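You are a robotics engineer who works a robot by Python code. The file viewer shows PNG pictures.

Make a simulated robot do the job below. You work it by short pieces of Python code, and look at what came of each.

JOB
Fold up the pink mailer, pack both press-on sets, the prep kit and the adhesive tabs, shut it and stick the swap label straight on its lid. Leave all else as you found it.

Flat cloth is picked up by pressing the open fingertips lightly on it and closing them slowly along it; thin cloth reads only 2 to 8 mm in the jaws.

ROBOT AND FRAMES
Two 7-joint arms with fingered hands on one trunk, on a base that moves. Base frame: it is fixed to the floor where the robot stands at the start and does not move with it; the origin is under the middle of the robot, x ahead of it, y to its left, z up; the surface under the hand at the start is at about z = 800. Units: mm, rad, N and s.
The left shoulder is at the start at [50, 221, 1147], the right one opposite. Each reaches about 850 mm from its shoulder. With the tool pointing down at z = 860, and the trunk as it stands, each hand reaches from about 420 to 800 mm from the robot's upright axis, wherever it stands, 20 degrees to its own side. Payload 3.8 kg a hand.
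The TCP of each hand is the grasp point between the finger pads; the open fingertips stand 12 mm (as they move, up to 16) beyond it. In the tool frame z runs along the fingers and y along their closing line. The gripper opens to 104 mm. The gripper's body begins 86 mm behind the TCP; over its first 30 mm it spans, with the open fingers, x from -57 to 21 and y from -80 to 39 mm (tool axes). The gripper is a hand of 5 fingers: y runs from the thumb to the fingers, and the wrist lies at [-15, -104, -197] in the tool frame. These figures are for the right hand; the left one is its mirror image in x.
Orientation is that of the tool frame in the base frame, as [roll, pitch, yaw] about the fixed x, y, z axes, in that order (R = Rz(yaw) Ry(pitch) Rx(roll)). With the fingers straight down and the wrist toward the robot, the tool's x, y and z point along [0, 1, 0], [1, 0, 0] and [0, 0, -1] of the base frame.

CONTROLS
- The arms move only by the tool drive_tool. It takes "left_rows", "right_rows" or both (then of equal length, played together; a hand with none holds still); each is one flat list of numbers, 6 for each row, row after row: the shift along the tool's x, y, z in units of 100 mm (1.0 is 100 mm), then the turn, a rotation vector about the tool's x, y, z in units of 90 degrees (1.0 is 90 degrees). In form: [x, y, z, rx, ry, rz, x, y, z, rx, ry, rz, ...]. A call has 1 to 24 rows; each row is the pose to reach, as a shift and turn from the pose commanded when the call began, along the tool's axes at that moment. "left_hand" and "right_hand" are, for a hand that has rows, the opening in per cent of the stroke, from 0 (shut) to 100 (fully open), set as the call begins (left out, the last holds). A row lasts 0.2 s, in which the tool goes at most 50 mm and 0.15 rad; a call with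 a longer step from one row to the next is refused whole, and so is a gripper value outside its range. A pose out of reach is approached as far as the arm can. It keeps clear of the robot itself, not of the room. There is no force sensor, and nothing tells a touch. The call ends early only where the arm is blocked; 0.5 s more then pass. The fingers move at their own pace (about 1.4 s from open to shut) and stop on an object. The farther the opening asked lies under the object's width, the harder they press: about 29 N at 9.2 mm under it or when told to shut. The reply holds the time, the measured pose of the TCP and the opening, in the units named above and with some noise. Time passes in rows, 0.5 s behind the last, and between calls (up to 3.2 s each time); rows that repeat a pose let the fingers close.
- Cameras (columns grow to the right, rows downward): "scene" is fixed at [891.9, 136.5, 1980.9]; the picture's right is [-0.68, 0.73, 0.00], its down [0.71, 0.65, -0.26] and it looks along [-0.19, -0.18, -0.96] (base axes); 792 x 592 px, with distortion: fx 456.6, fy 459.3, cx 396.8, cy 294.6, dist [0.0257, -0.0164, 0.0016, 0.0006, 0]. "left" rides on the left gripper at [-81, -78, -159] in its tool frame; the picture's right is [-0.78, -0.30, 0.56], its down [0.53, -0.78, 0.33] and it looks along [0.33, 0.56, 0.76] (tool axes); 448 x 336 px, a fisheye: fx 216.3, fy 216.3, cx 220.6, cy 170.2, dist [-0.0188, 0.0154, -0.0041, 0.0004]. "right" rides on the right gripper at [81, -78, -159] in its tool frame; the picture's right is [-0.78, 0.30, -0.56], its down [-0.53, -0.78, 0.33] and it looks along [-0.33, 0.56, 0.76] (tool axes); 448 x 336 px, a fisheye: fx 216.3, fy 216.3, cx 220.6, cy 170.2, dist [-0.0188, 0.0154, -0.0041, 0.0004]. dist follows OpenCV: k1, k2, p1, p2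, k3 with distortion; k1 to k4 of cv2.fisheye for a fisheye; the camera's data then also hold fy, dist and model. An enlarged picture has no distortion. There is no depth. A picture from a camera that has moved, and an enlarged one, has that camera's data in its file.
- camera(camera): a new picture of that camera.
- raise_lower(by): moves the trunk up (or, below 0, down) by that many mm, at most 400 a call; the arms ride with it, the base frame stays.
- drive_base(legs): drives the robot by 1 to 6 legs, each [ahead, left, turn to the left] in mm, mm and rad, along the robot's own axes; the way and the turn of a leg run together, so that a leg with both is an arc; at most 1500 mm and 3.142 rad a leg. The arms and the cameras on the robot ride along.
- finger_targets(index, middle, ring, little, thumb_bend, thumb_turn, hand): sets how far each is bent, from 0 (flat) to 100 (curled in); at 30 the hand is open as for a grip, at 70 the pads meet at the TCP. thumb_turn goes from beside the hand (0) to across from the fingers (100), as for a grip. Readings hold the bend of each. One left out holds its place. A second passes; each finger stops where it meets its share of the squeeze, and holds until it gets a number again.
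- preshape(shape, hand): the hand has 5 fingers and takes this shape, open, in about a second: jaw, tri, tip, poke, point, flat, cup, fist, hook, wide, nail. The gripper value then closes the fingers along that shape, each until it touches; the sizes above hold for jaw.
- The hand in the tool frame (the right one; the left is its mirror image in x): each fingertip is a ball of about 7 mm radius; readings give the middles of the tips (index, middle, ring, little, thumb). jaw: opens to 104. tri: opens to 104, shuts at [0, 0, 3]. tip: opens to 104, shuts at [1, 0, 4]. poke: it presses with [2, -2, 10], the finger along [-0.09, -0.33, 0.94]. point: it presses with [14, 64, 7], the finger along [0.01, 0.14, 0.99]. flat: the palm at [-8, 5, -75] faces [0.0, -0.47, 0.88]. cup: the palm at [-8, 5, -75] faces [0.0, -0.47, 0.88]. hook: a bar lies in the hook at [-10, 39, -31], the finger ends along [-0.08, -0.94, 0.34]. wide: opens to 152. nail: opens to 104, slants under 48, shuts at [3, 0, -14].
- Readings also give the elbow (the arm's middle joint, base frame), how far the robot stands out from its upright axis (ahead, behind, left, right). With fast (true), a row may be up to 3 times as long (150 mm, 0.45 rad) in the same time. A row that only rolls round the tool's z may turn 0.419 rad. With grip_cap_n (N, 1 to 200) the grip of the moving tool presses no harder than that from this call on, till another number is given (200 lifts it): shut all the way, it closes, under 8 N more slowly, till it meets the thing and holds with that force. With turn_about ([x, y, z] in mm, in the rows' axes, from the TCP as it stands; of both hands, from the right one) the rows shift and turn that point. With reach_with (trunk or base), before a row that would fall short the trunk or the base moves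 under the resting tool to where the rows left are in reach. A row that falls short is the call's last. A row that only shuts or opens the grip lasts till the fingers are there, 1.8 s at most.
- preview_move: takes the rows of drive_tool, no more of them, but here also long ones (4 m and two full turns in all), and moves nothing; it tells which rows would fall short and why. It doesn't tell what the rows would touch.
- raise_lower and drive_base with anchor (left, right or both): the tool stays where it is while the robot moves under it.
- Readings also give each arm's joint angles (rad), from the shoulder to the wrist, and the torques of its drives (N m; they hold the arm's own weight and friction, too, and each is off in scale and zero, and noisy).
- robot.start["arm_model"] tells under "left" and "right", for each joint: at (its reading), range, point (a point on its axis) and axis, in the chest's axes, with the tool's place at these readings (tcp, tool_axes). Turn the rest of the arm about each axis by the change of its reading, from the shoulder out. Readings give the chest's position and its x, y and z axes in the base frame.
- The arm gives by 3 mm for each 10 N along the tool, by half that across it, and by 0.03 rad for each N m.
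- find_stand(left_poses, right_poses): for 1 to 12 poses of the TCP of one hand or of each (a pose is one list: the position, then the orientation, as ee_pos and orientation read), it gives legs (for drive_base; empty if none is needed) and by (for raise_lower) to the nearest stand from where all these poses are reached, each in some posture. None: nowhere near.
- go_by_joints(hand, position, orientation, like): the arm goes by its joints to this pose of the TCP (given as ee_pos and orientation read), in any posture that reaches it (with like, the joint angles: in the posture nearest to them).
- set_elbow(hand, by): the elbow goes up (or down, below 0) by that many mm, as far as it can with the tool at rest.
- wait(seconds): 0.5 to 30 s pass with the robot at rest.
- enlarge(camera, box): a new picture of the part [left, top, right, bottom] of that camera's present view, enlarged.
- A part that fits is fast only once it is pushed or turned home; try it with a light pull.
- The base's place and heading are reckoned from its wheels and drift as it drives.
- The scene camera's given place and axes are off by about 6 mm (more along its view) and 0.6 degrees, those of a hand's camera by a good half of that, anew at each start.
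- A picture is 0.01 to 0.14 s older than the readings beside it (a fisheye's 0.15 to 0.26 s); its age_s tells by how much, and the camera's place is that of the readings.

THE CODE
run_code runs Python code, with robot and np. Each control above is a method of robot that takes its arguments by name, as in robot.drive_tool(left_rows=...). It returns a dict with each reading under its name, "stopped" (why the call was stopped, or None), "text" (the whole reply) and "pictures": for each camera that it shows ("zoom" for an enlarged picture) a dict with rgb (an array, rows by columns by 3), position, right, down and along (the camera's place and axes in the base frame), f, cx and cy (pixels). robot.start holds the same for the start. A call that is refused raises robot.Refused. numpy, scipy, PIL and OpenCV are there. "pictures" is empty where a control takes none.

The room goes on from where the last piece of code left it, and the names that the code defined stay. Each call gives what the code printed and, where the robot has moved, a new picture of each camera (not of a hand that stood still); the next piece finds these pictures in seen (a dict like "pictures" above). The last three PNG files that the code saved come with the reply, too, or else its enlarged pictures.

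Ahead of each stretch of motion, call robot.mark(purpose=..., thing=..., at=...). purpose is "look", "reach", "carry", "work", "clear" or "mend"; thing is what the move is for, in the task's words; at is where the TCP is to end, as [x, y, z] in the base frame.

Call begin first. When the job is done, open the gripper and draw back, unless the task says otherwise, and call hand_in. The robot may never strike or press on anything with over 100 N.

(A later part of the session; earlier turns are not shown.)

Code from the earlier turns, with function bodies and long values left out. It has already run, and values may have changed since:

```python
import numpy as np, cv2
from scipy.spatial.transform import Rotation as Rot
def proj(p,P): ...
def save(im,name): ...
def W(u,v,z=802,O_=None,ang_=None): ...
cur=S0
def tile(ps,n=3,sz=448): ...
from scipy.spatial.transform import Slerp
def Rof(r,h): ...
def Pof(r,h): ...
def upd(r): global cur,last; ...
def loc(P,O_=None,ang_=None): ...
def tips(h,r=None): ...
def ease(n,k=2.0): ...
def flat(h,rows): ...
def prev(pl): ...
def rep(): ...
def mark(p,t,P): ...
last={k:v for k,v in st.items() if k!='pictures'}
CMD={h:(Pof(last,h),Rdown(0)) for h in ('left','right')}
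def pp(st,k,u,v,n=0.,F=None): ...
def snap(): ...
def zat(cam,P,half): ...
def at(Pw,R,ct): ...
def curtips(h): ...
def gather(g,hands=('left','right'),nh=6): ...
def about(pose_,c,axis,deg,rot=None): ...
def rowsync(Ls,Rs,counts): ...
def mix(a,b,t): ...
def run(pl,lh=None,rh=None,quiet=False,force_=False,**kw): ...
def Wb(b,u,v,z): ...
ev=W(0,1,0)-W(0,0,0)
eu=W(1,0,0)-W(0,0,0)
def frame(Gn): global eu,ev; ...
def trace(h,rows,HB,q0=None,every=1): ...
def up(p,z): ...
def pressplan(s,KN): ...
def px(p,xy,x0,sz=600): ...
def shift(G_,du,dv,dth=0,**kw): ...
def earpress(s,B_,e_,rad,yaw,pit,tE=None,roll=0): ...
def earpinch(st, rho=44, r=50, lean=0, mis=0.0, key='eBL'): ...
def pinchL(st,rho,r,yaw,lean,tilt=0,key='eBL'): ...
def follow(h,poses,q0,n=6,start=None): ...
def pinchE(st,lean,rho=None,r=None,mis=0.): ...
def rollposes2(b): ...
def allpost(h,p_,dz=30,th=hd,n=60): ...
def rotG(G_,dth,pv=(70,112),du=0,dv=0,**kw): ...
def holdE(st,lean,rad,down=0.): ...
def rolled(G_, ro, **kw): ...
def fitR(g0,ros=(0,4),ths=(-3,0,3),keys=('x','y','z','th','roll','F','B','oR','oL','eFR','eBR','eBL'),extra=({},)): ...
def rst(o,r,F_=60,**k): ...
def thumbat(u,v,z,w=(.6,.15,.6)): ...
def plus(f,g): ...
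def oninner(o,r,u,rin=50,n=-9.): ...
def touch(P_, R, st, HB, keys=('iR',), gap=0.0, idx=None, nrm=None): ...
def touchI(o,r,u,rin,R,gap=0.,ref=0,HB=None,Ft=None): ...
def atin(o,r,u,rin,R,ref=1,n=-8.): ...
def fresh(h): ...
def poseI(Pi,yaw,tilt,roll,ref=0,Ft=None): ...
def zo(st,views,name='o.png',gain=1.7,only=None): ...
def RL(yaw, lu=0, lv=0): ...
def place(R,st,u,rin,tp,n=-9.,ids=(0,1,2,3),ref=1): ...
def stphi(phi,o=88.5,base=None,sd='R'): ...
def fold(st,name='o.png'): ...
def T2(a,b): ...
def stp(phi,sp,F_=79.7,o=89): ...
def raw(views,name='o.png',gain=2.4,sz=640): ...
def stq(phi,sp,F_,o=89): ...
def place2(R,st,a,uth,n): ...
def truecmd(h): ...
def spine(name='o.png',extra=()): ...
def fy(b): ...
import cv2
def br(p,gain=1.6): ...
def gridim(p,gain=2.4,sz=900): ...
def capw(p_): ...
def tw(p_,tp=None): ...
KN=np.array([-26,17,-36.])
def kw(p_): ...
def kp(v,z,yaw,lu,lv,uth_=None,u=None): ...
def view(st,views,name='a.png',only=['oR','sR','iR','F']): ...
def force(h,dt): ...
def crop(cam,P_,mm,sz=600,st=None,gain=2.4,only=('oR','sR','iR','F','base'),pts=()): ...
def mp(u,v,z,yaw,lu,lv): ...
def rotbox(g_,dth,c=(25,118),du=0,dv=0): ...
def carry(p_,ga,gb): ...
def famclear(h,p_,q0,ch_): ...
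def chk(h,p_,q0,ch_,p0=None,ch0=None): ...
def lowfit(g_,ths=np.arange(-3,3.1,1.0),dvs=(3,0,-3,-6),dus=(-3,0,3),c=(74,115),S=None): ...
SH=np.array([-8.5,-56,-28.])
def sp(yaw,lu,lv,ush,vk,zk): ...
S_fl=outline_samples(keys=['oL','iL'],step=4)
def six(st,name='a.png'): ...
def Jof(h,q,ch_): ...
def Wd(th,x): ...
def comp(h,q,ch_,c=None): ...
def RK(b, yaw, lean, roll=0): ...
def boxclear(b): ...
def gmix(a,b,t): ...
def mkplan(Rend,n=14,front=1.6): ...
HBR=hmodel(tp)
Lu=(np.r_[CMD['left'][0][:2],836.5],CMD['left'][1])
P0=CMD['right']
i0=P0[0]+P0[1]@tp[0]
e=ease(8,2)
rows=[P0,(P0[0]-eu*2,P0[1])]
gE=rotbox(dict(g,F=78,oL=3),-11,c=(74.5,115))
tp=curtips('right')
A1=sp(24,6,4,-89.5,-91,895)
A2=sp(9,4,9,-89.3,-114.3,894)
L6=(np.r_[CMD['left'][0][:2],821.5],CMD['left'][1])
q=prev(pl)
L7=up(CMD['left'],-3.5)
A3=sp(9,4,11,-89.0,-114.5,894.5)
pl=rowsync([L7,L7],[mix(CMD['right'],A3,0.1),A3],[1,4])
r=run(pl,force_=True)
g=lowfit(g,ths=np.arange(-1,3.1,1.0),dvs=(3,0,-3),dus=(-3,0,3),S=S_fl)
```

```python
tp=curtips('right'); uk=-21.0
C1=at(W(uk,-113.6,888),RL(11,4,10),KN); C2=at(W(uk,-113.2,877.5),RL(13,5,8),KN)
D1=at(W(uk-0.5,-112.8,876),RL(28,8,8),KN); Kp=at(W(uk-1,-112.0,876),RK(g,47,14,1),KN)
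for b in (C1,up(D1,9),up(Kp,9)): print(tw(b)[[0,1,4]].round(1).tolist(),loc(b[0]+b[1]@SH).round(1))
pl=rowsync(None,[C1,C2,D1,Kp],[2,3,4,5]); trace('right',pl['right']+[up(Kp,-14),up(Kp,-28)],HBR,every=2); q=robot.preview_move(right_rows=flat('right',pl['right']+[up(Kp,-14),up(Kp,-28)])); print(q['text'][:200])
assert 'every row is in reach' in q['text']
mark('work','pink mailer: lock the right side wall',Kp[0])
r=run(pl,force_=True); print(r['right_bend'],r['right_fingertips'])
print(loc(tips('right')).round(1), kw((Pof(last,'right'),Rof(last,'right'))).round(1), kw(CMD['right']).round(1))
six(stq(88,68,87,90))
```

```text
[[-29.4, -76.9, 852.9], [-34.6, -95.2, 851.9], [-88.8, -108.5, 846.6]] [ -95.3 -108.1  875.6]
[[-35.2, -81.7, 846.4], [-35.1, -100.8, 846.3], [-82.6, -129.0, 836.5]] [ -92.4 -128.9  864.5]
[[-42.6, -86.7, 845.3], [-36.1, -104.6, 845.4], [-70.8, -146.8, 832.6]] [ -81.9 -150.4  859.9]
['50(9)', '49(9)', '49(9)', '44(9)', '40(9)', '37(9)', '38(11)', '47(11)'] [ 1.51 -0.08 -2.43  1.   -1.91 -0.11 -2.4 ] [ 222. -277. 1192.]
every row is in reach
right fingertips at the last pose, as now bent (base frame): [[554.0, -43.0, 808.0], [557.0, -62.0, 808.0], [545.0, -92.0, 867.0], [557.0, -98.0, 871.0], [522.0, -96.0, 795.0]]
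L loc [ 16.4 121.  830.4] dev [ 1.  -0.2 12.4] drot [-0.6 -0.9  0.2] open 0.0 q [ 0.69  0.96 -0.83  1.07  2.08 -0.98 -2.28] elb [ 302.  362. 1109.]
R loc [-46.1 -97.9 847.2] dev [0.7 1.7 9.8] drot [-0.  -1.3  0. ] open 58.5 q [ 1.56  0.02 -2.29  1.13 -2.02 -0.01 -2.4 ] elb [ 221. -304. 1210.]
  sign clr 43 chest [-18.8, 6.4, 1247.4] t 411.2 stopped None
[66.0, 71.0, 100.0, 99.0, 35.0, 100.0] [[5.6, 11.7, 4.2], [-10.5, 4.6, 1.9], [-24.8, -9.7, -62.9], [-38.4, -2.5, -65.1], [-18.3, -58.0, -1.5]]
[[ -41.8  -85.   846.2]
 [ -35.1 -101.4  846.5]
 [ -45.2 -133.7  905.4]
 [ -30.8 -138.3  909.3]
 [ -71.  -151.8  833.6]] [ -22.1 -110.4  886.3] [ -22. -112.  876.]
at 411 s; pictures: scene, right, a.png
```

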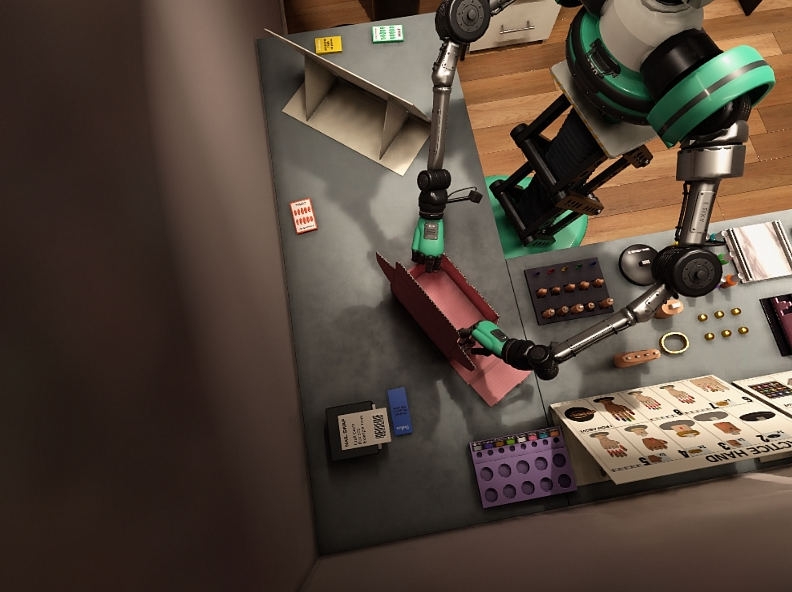

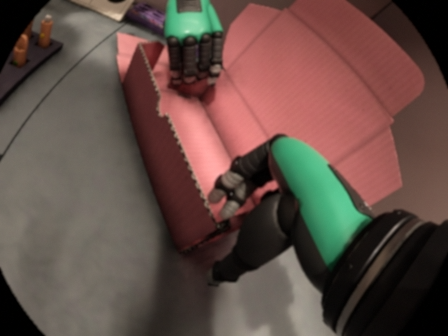

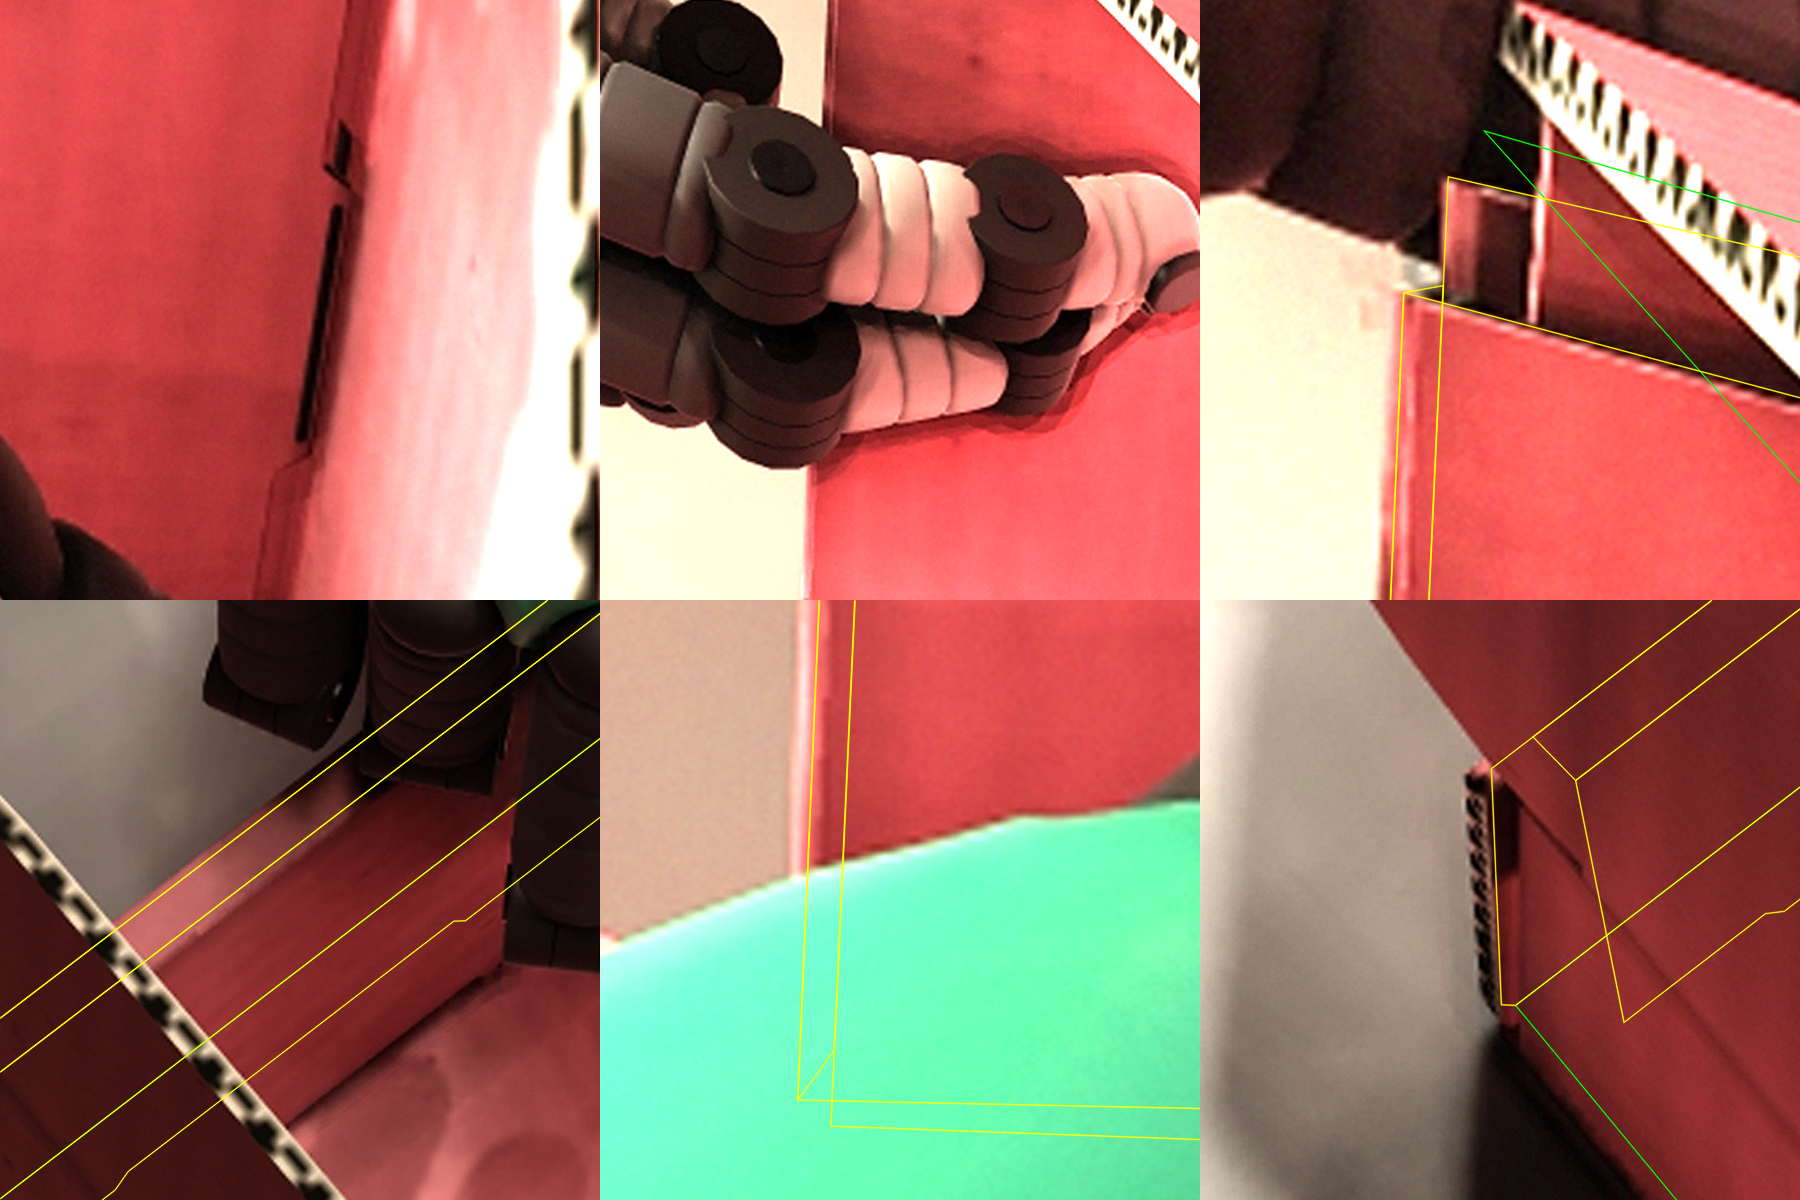

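```python
K2=(CMD['right'][0]-ev*1.0+[0,0,3],CMD['right'][1])
r=run(rowsync(None,[K2],[1]),force_=True,quiet=True,grip_cap_n=10)
r=upd(robot.finger_targets(thumb_bend=75,hand='right')); print(r['right_bend'],r['right_fingertips'])
print(loc(tips('right')).round(1), kw((Pof(last,'right'),Rof(last,'right'))).round(1), kw(CMD['right']).round(1))
```

```text
[66.0, 71.0, 99.0, 99.0, 67.0, 100.0] [[5.6, 11.7, 4.2], [-11.1, 5.3, 2.0], [-24.9, -9.8, -61.4], [-38.4, -2.5, -65.1], [-11.0, -26.8, 4.8]]
[[ -44.   -87.4  846.8]
 [ -36.2 -103.6  847.3]
 [ -46.4 -135.5  904.8]
 [ -32.3 -140.1  910.2]
 [ -56.8 -126.   836.5]] [ -23.9 -112.4  886.9] [ -22. -113.  879.]
at 413 s; pictures: scene, right
```

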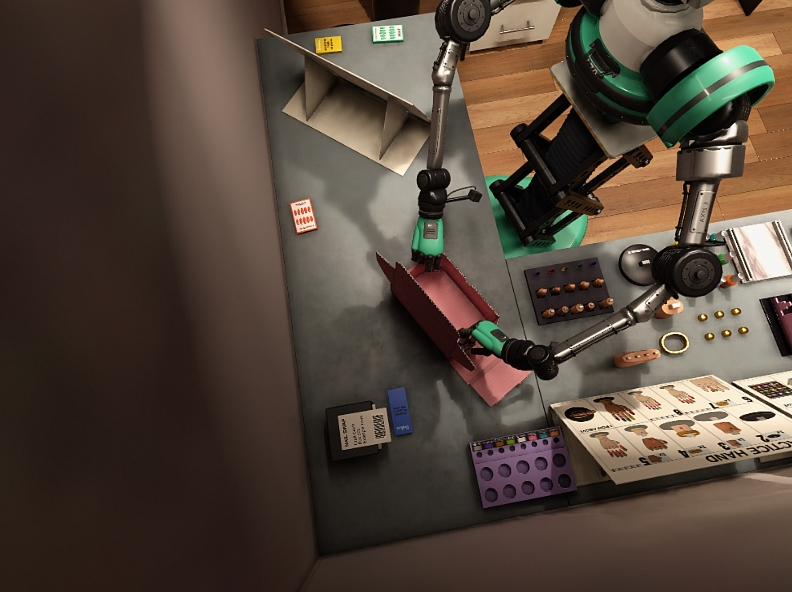

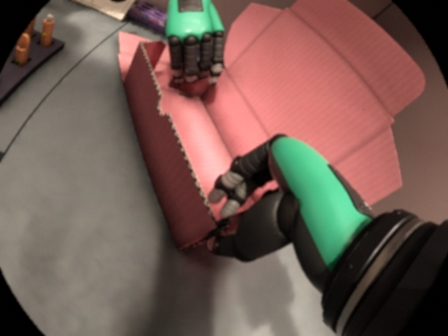

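```python
print(fresh('right').round(1)); print(loc(tips('right')).round(1))
st=stq(90,75,84,90)
def six2(st,name='a.png'):
    ims=[crop('left',Wb(st,40,-112,806),28),crop('right',Wb(st,-45,-118,850),45,gain=2.4),crop('left',Wb(st,-72,-115,875),16,gain=3),crop('scene',Wb(st,0,-112,860),35,st=st,gain=1.3),crop('right',Wb(st,-72,-115,876),12,gain=2.4),crop('left',Wb(st,-25,-112,870),42,gain=3)]
    save(tile(ims,3,600),name)
six2(st)
```

```text
[[  5.9  12.2   4.6]
 [-11.3   4.9   3.5]
 [-25.   -9.5 -61.1]
 [-37.9  -3.4 -65. ]
 [ -9.7 -25.5   4.2]]
[[ -43.8  -86.7  846.5]
 [ -36.1 -103.7  845.7]
 [ -46.1 -135.3  904.7]
 [ -33.3 -140.3  909.9]
 [ -57.  -124.3  837.4]]
at 413 s; pictures: scene, a.png
```

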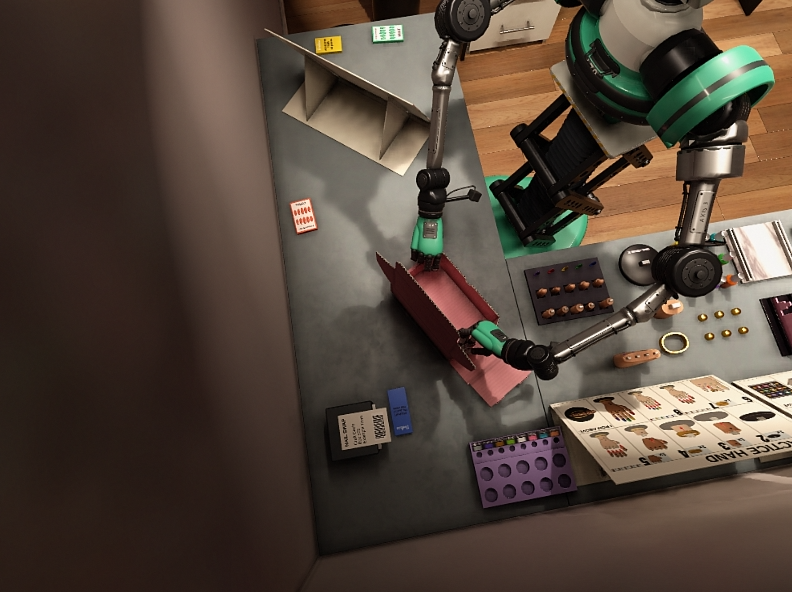

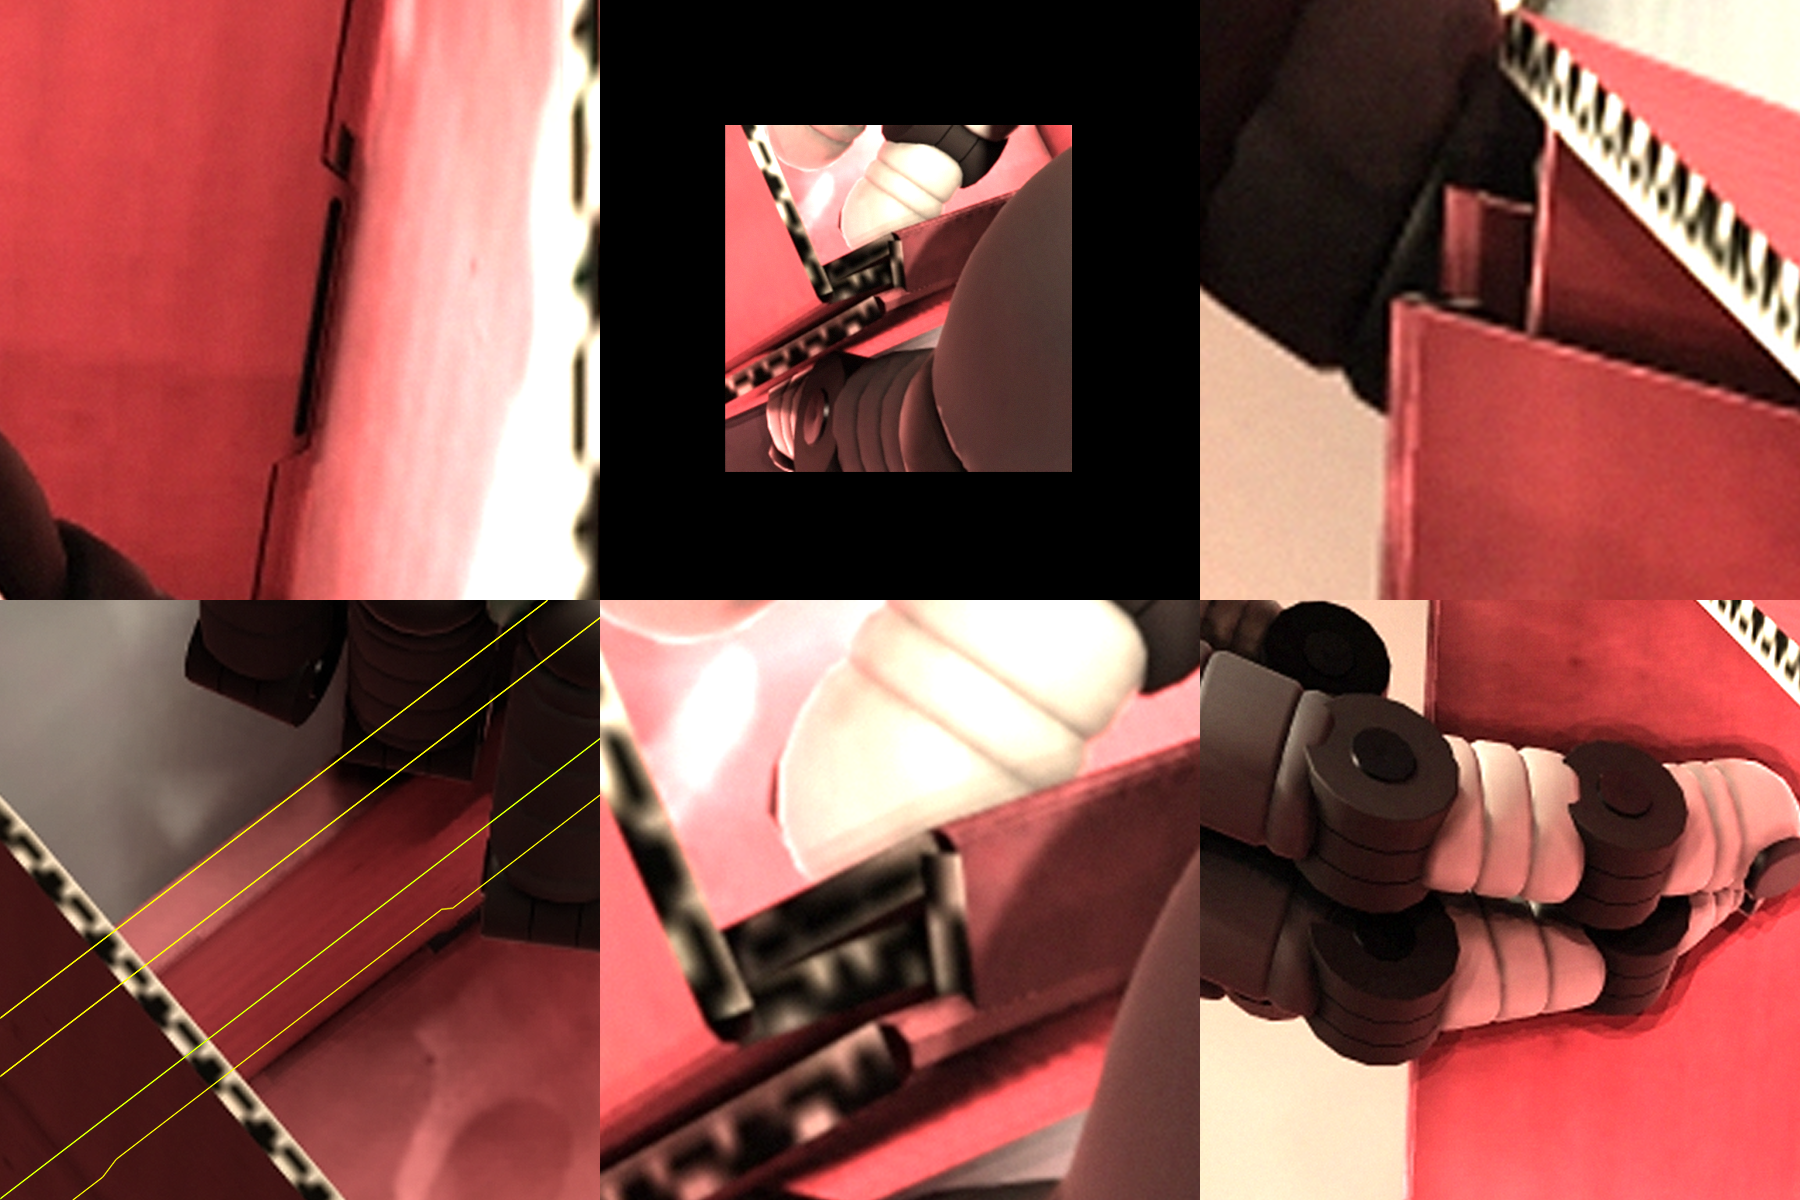

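```python
r=run(rowsync(None,[CMD['right']],[2]),force_=True,quiet=True,grip_cap_n=18)
print(r['right_bend'],r['right_fingertips'])
print(loc(tips('right')).round(1), kw((Pof(last,'right'),Rof(last,'right'))).round(1), kw(CMD['right']).round(1))
def tabv(st,name='a.png',extra=()):
    ims=[crop('left',Wb(st,33,-112,806),16),crop('scene',Wb(st,-15,-110,812),22,gain=2),crop('right',Wb(st,-72,-115,876),12,gain=2.4)]+list(extra)
    save(tile(ims,3,600),name)
tabv(st)
```

```text
[66.0, 71.0, 99.0, 99.0, 68.0, 100.0] [[5.6, 11.7, 4.2], [-9.8, 5.2, 1.9], [-25.4, -9.1, -61.7], [-38.4, -2.5, -65.1], [-10.2, -24.9, 3.2]]
[[ -43.5  -89.4  844.4]
 [ -36.9 -104.9  844.9]
 [ -45.  -137.5  902.9]
 [ -31.7 -142.3  907.7]
 [ -56.2 -126.4  836.2]] [ -23.3 -114.6  884.4] [ -22. -113.  879.]
at 414 s; pictures: scene, a.png
```

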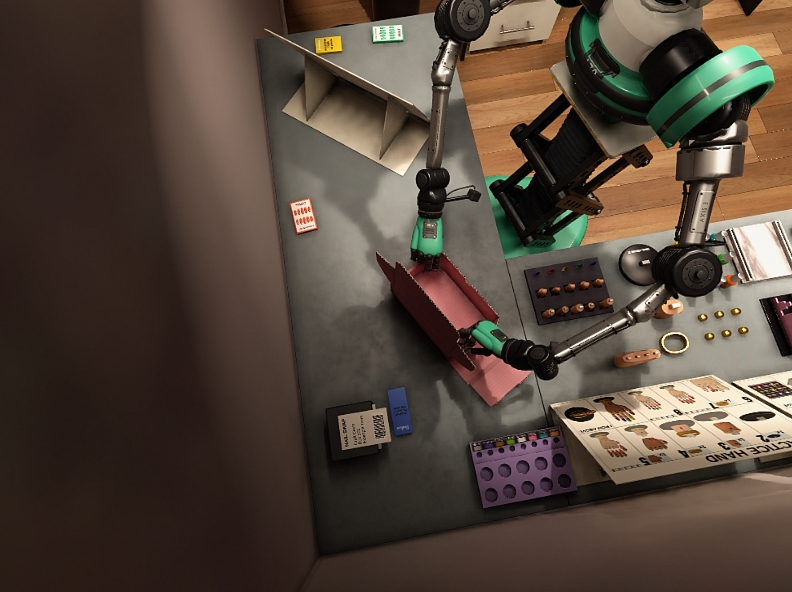

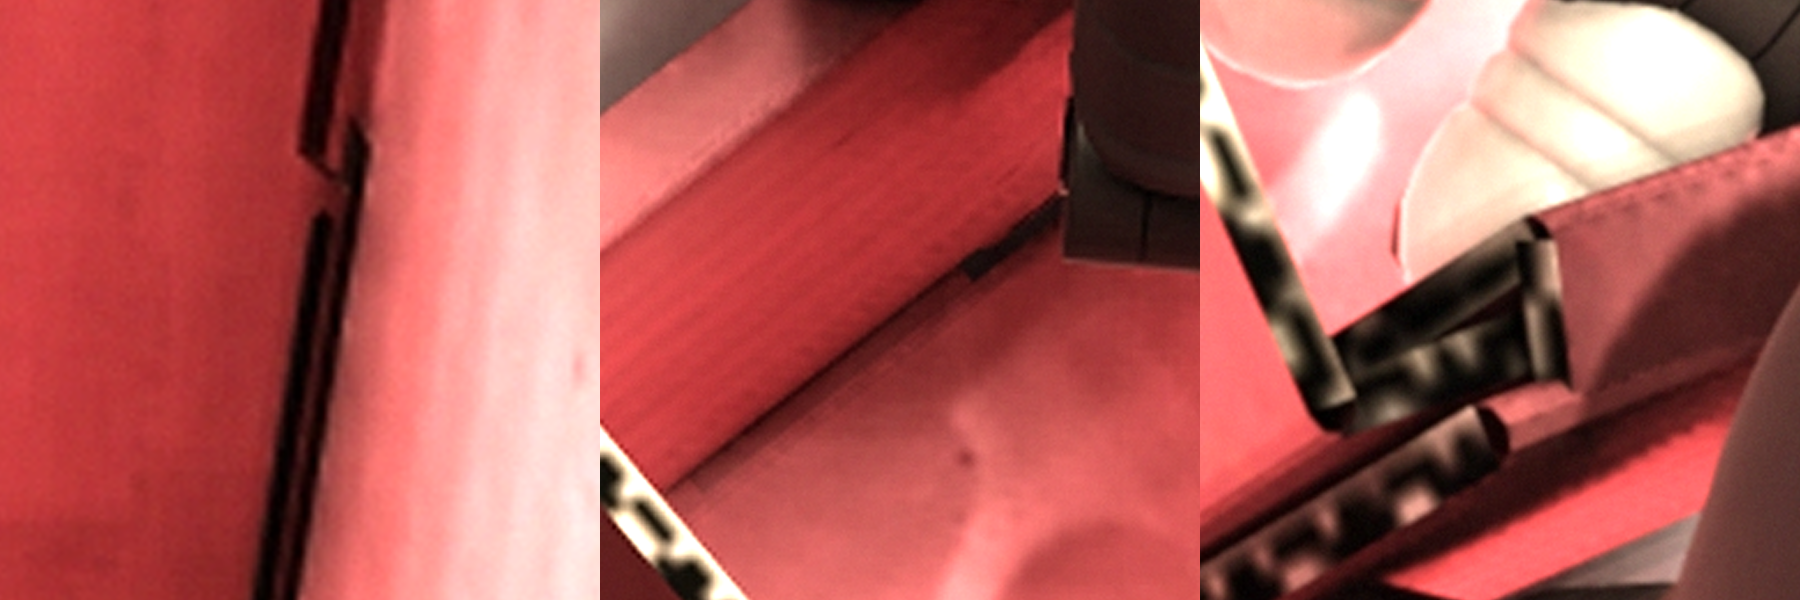

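```python
Pm,Rm=Pof(last,'right'),CMD['right'][1]; T=Pm+curtips('right')@Rm.T; c=(T[1]+T[4])/2
base_=(Pm.copy(),Rm); K3=about(base_,c,eu,-6.5); print(kw(base_).round(1),kw(K3).round(1),tw(K3)[[1,4]].round(1))
K3a=up(K3,884.5-kw(K3)[2]); K4=up(K3,864.5-kw(K3)[2])
pl=rowsync(None,[up(mix(base_,K3,0.3),-0.5),K3a,K4,K4],[1,3,4,1]); trace('right',pl['right'],HBR,every=2); q=prev(pl); assert 'every row is in reach' in q['text']
t0=np.array(last['right_joint torques'])
r=run(pl,force_=True); print(r['right_bend'],r['right_fingertips'],force('right',np.array(last['right_joint torques'])-t0))
print(loc(tips('right')).round(1), kw((Pof(last,'right'),Rof(last,'right'))).round(1), kw(CMD['right']).round(1))
tabv(st,extra=[crop('scene',Wb(st,-10,-112,880),25,st=st,gain=1.6),crop('left',Wb(st,-72,-115,875),16,gain=3),crop('left',Wb(st,-25,-112,870),42,gain=3)])
```

```text
[ -22.9 -114.7  884.1] [ -22.9 -109.8  883.7] [[ -36.9 -104.5  843.5]
 [ -56.3 -126.7  837.4]]
['59(11)', '72(11)', '77(11)', '72(11)', '70(11)'] [ 1.61 -0.13 -2.48  1.07 -1.96 -0.   -2.3 ] [ 227. -267. 1219.]
PREVIEW every row is in reach
right fingertips at the last pose, as now bent (base frame): [[552.0, -46.0, 822.0], [557.0, -63.0, 824.0], [545.0, -86.0, 886.0], [557.0, -93.0, 890.0], [534.0, -81.0, 817.0]]
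L loc [ 15.9 120.4 830.7] dev [ 0.5 -0.9 12.7] drot [-0.5 -1.   0.4] open 0.0 q [ 0.69  0.96 -0.83  1.06  2.07 -0.98 -2.29] elb [ 304.  364. 1106.]
R loc [ -42.8 -100.6  843.2] dev [ 5.   1.3 18.5] drot [-0.6 -2.2  0.2] open 26.8 q [ 1.55 -0.01 -2.25  1.11 -1.91  0.13 -2.6 ] elb [ 227. -294. 1203.]
  sign clr 56 chest [-20.6, 5.3, 1246.3] t 416.2 stopped None
[66.0, 72.0, 100.0, 99.0, 67.0, 100.0] [[5.6, 11.7, 4.2], [-10.0, 2.9, 0.1], [-24.7, -9.5, -65.0], [-38.4, -2.5, -65.1], [-9.3, -26.2, 4.6]] [-9.2 -1.7 21.4]
[[ -38.5  -87.9  840.7]
 [ -33.6 -105.2  844.6]
 [ -43.3 -129.   907.4]
 [ -28.7 -133.   910. ]
 [ -52.2 -125.8  834.8]] [ -19.5 -108.2  884. ] [ -22.9 -109.8  864.5]
at 416 s; pictures: scene, right, a.png
```

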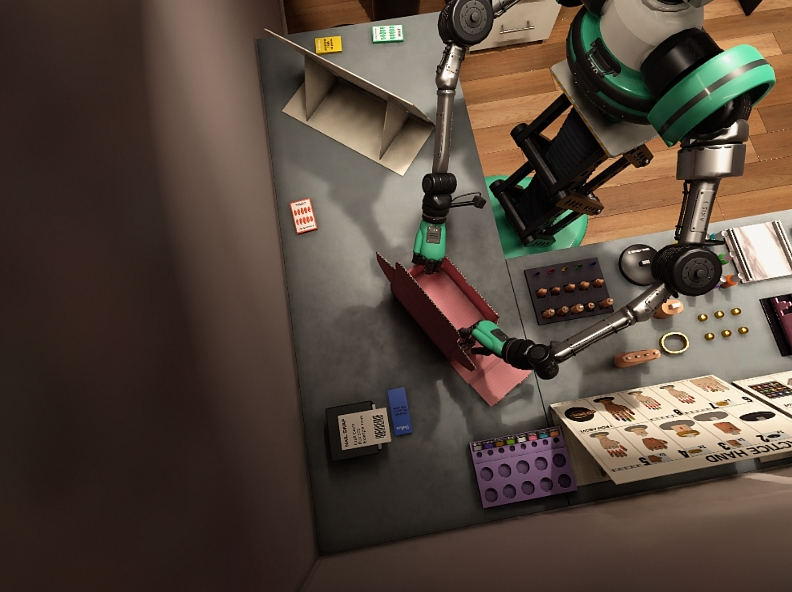

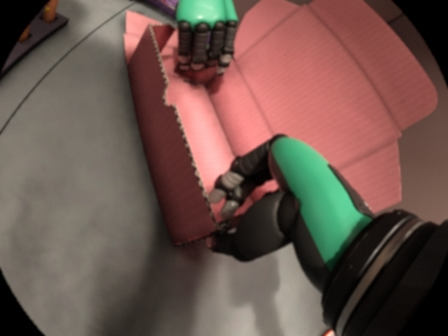

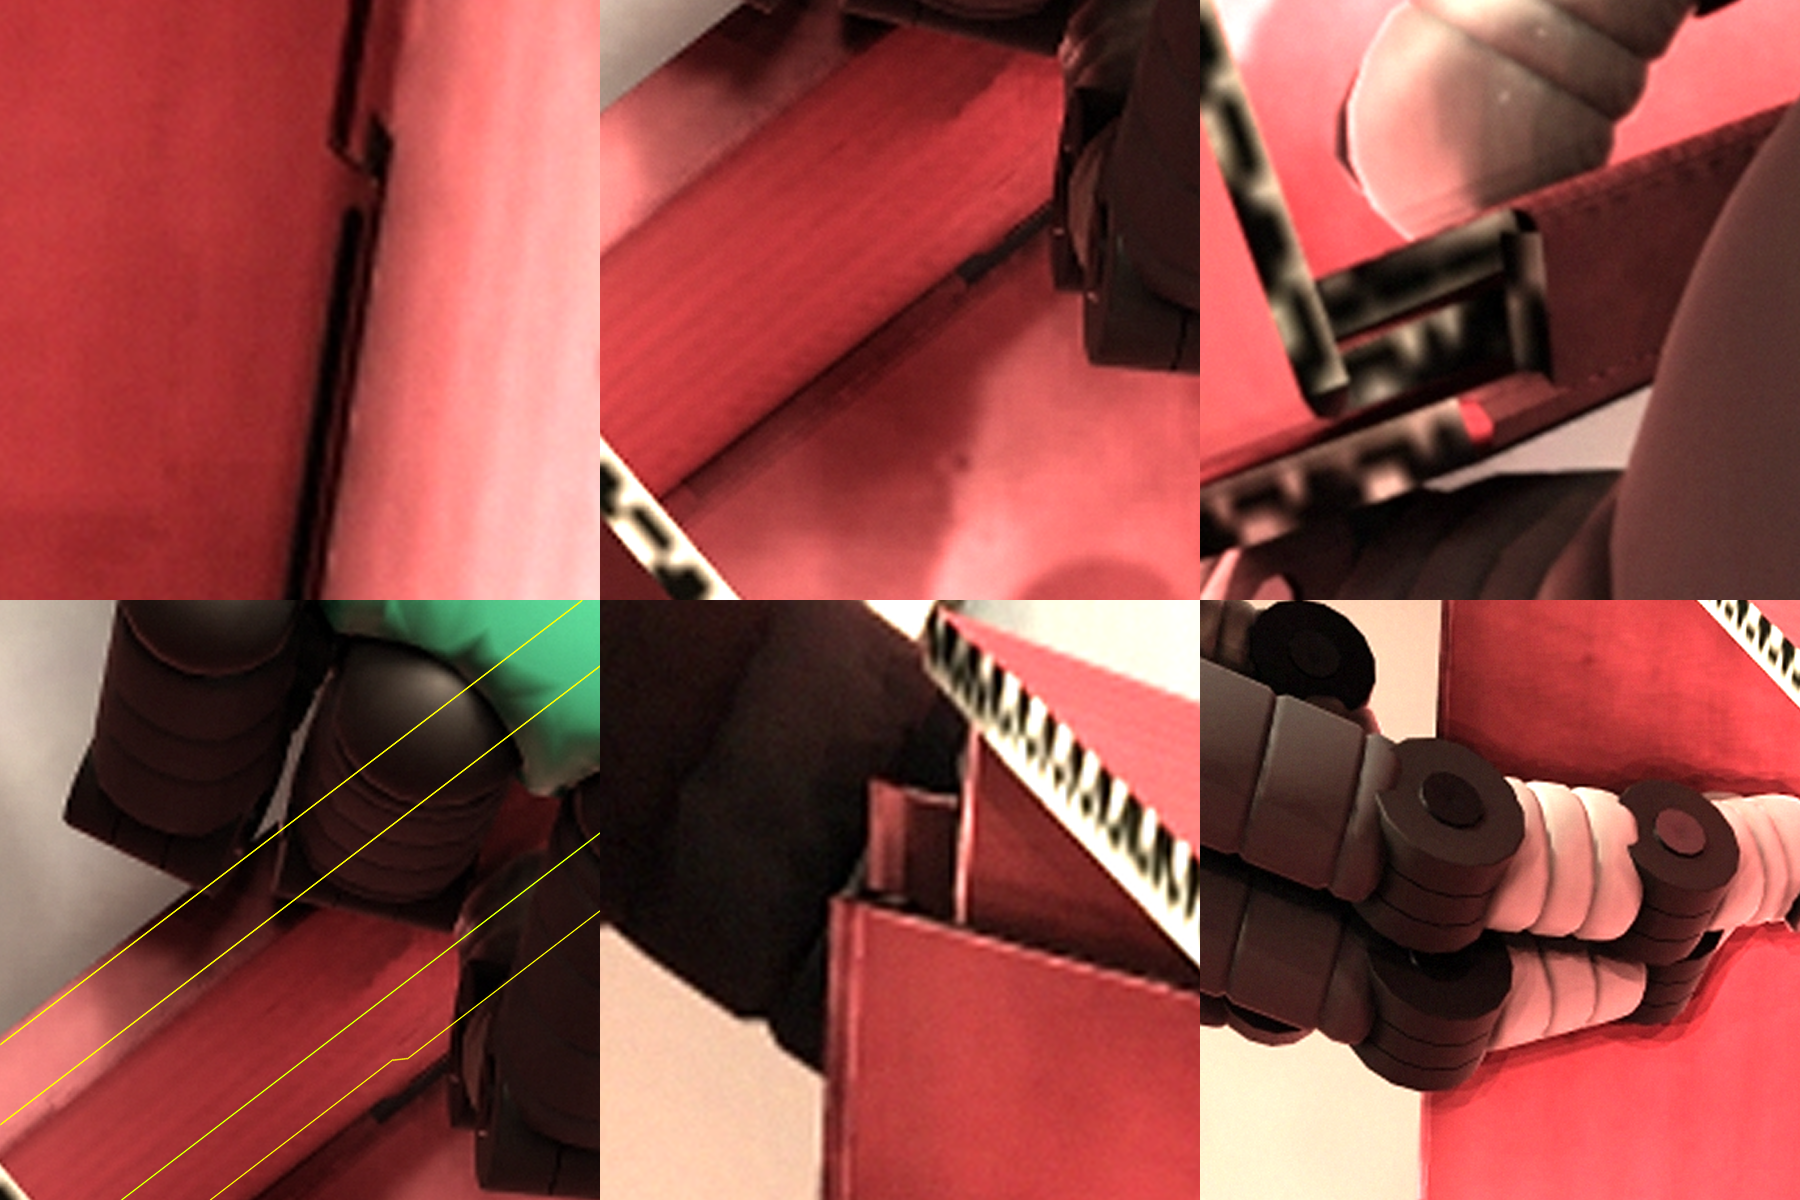

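```python
def endview(cam,st_list,mm=9,P_=None,gain=2.4):
    P_=Wb(g,-72,-115,876) if P_ is None else P_
    p=zat(cam,P_,8); uv=proj(p,P_)[0]; d=np.linalg.norm(P_-np.array(p['position'])); hw=mm*p['f']/d; sz=700; s=sz/(2*hw); M=np.array([[s,0,sz/2-s*uv[0]],[0,s,sz/2-s*uv[1]]])
    im=cv2.warpAffine(np.clip(p['rgb']*float(gain),0,255).astype('uint8'),M,(sz,sz),flags=cv2.INTER_CUBIC)
    px=lambda X:proj(p,X)*s+M[:,2]
    return im,px
im,px=endview('right',None); im0=im.copy()
for s_,col in ((60,(0,255,0)),(75,(0,200,255)),(90,(255,255,0))):
    st_=stq(90,s_,84,90)
    for key,pts_ in (('sR',[(-71.7,-192.5,1.5),(-71.7,-198.5,1.5),(-71.7,-198.5,-1.5),(-71.7,-192.5,-1.5)]),('oR',[(-76,-175,1.5),(-76,-192.5,1.5),(-76,-192.5,-1.5),(-76,-175,-1.5)]),('iR',[(-71,-215,1.5),(-71.7,-198.5,1.5),(-71.7,-198.5,-1.5),(-71,-215,-1.5)])):
        cv2.polylines(im,[px(np.array([pp(st_,key,*q) for q in pts_])).round().astype(np.int32)],True,col,1,cv2.LINE_AA)
im2,px2=endview('left',None,gain=3.0); im3=im2.copy()
for s_,col in ((60,(0,255,0)),(75,(0,200,255)),(90,(255,255,0))):
    st_=stq(90,s_,84,90)
    for key,pts_ in (('sR',[(-71.7,-192.5,-1.5),(-71.7,-198.5,-1.5),(-60,-198.5,-1.5),(-60,-192.5,-1.5)]),('oR',[(-76,-185,1.5),(-76,-192.5,1.5),(-70,-192.5,1.5),(-70,-185,1.5)])):
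        cv2.polylines(im3,[px2(np.array([pp(st_,key,*q) for q in pts_])).round().astype(np.int32)],True,col,1,cv2.LINE_AA)
save(tile([im0,im,im2,im3],2,700),'a.png')
```

```text
at 416 s; pictures: a.png
```

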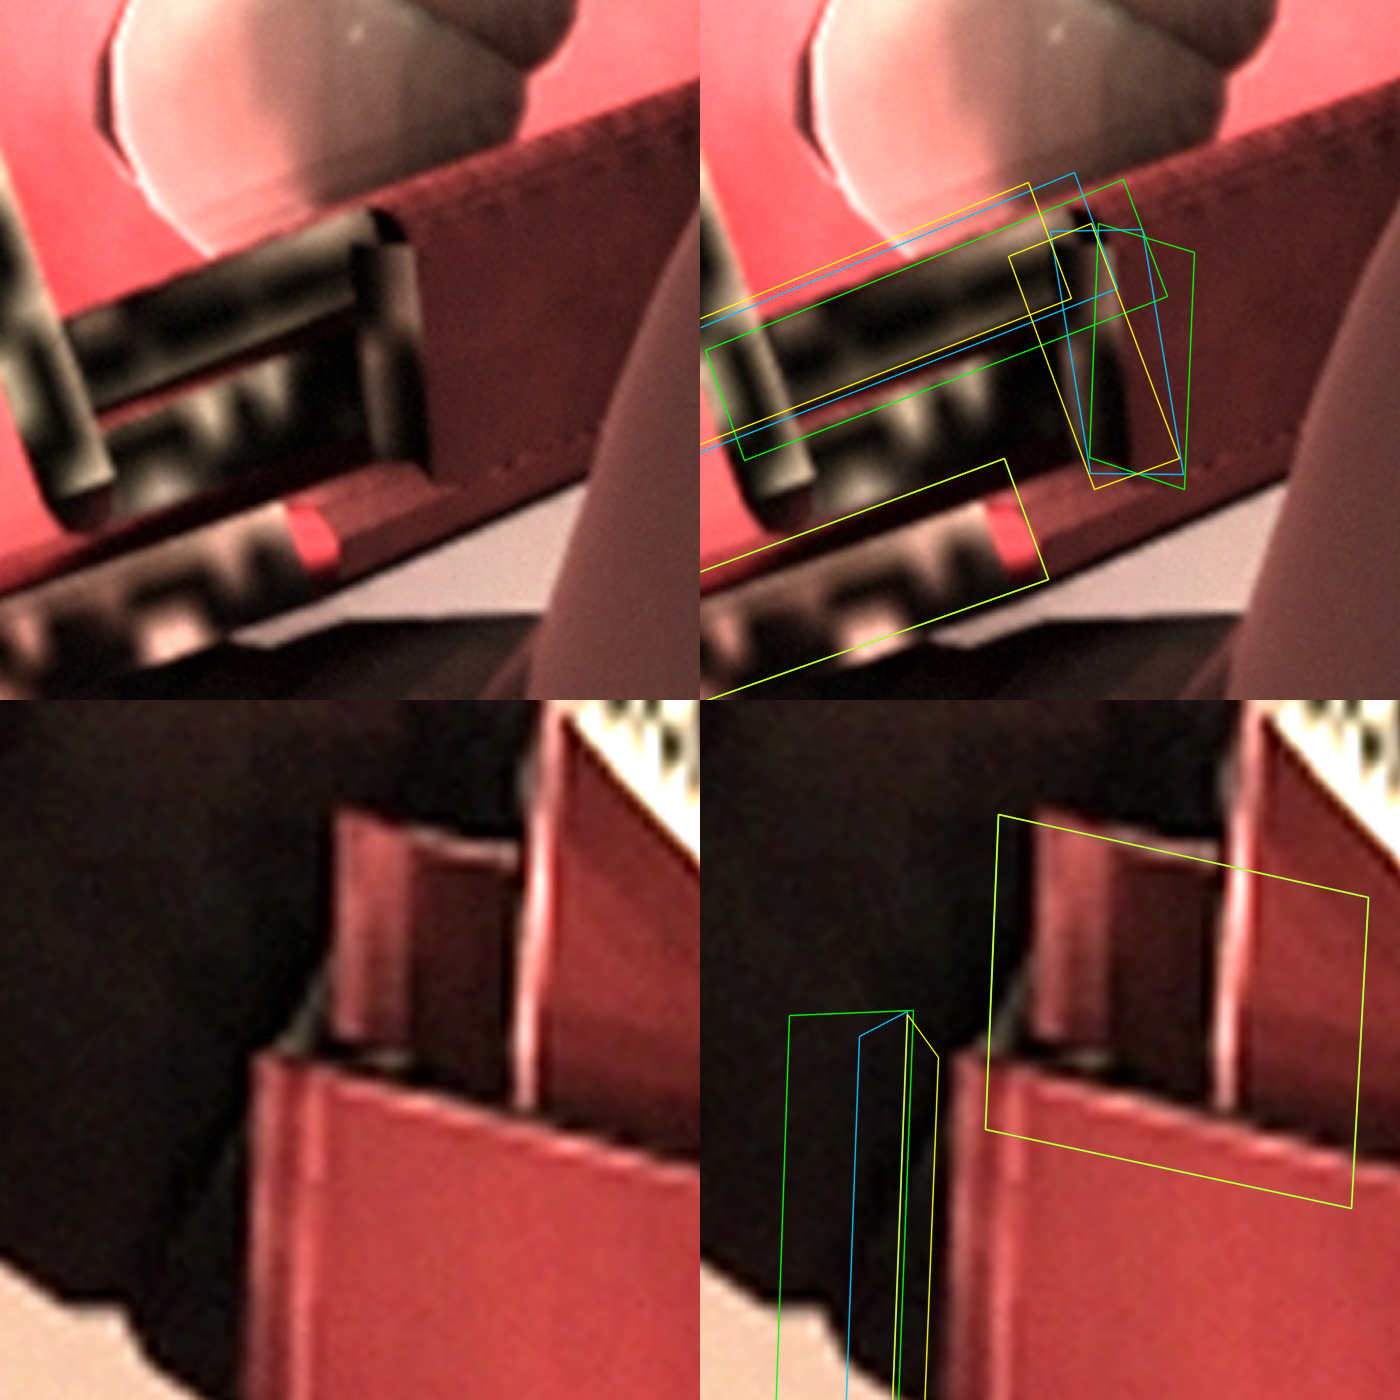

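```python
import inspect
snap(); rep()
print(g)
save(cur['scene']['rgb'],'s.png')
save(tile([br(cur['left']),br(cur['right'])],2,800) if False else np.hstack([cv2.resize(cur['left']['rgb'],None,fx=2,fy=2),cv2.resize(cur['right']['rgb'],None,fx=2,fy=2)]),'h.png')
z=zat('scene',W(40,0,830),75); save(z['rgb'],'z.png')
```

```text
L loc [ 15.9 120.4 830.7] dev [ 0.5 -0.9 12.7] drot [-0.5 -1.   0.4] open 0.0 q [ 0.69  0.96 -0.83  1.06  2.07 -0.98 -2.29] elb [ 304.  364. 1106.]
R loc [ -42.8 -100.6  843.2] dev [ 5.   1.3 18.5] drot [-0.6 -2.2  0.2] open 26.8 q [ 1.55 -0.01 -2.25  1.11 -1.91  0.13 -2.6 ] elb [ 227. -294. 1203.]
  sign clr 56 chest [-20.6, 5.3, 1246.3] t 416.2 stopped None
{'x': 609.029229875444, 'y': 35.69267632864764, 'z': 803.0, 'th': -8.644899283965229, 'F': 88, 'eFL': 58, 'eFR': 89.5, 'B': 91, 'eBL': 98, 'oL': 2.2563921185911546, 'rL': 3, 'eBR': 89.5, 'lid': -2, 'oR': 88.5, 'rR': 118, 'dL': 0.6678078301980896, 'sR': 44, 'iR': 109.5}
at 416 s; pictures: s.png, h.png, z.png
```

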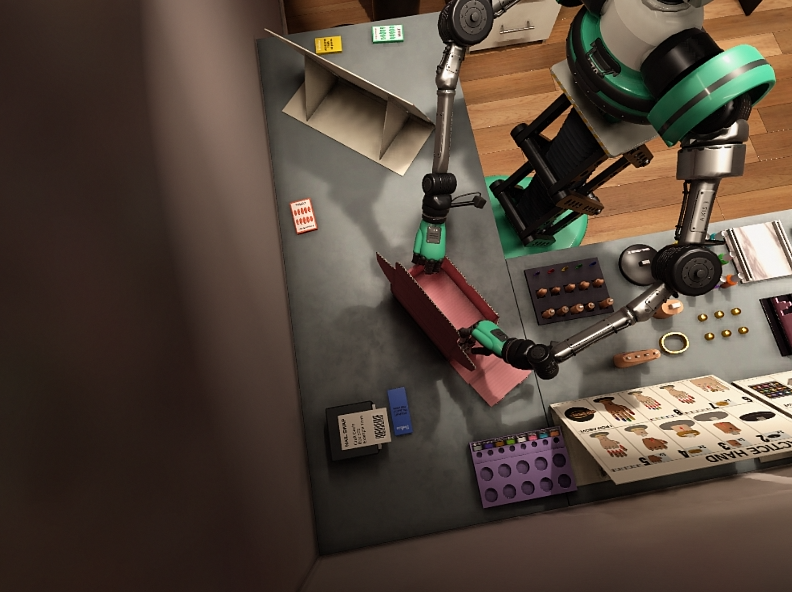

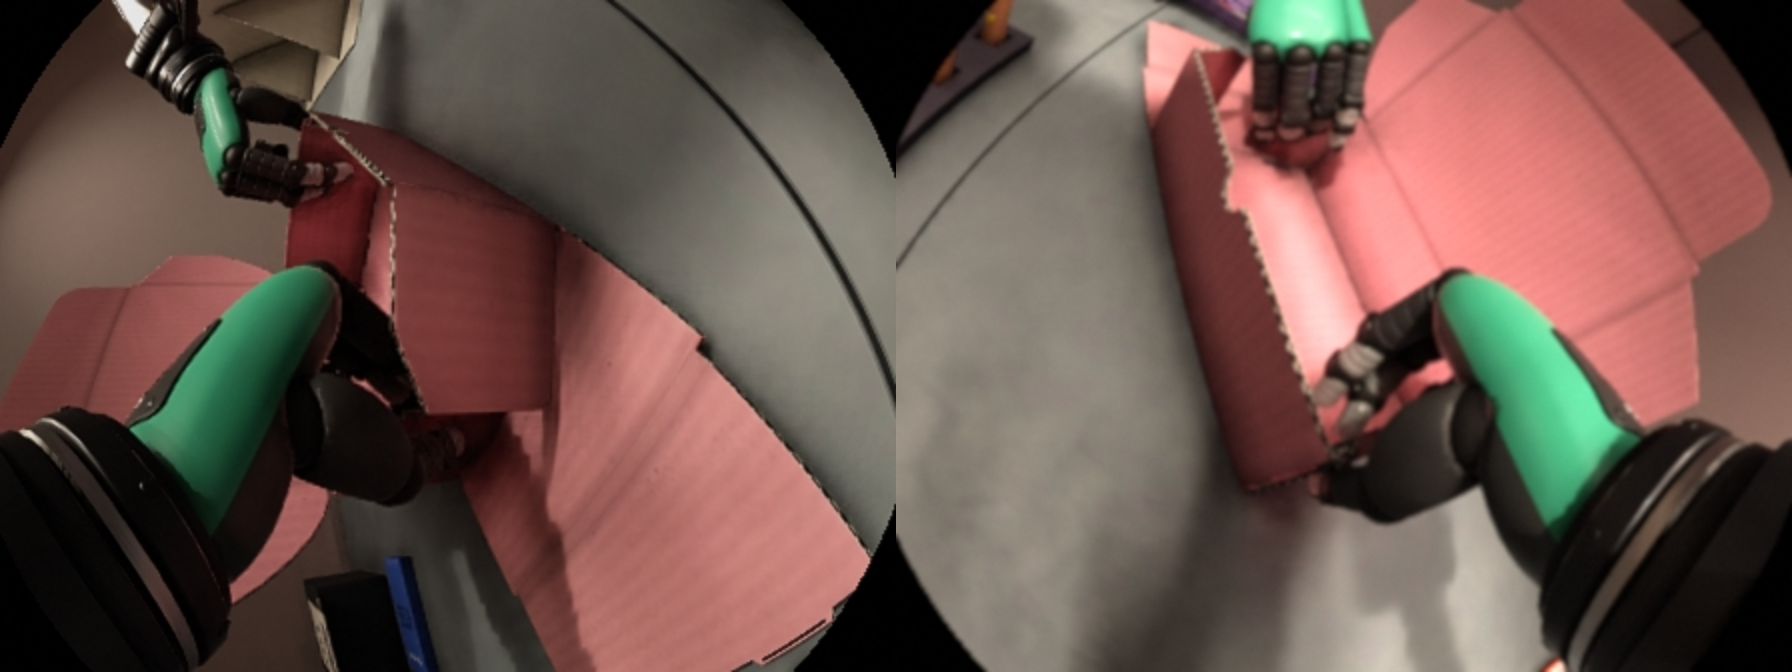

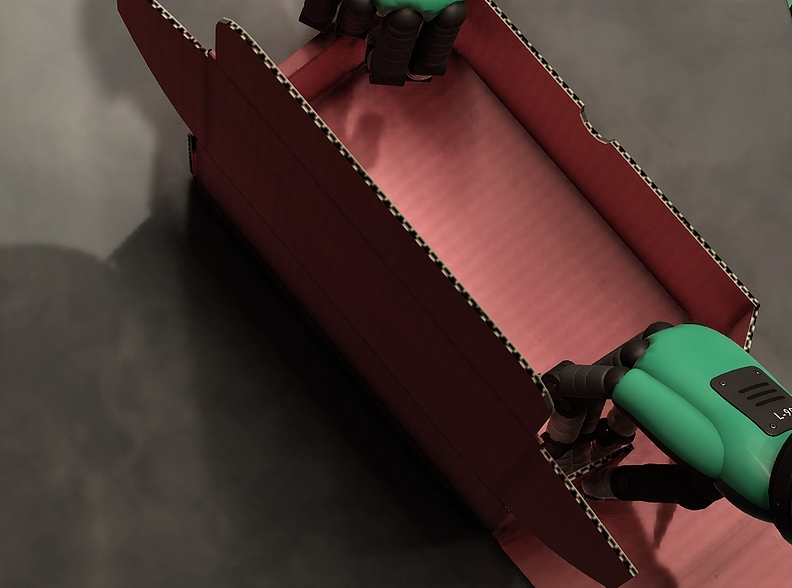

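```python
stn={**g,'F':82.5,'sR':76,'iR':104,'oR':90}
tabv(stn,'a.png')
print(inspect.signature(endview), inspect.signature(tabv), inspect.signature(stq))
for h in ('left','right'): print(h,last[h+'_fingertips'], {k:v for k,v in last.items() if h in k and ('bend' in k or 'finger' in k and 'tips' not in k)})
print([k for k in last])
```

```text
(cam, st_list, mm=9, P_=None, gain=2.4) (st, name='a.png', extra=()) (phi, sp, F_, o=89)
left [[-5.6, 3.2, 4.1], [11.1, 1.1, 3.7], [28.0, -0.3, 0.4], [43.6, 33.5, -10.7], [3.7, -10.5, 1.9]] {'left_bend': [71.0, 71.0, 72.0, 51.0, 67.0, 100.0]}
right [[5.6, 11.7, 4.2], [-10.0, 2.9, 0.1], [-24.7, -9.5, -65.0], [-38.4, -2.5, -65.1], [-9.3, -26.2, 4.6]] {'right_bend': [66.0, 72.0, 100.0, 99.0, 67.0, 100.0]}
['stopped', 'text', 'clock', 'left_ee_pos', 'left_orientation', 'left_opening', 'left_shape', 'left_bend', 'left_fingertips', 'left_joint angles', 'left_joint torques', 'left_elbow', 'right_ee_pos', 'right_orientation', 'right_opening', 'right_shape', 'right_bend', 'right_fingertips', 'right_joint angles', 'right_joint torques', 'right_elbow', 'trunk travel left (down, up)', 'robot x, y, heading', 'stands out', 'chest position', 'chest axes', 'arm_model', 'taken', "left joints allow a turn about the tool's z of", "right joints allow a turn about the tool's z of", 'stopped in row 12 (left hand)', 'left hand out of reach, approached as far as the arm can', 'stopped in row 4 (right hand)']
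at 416 s; pictures: a.png
```

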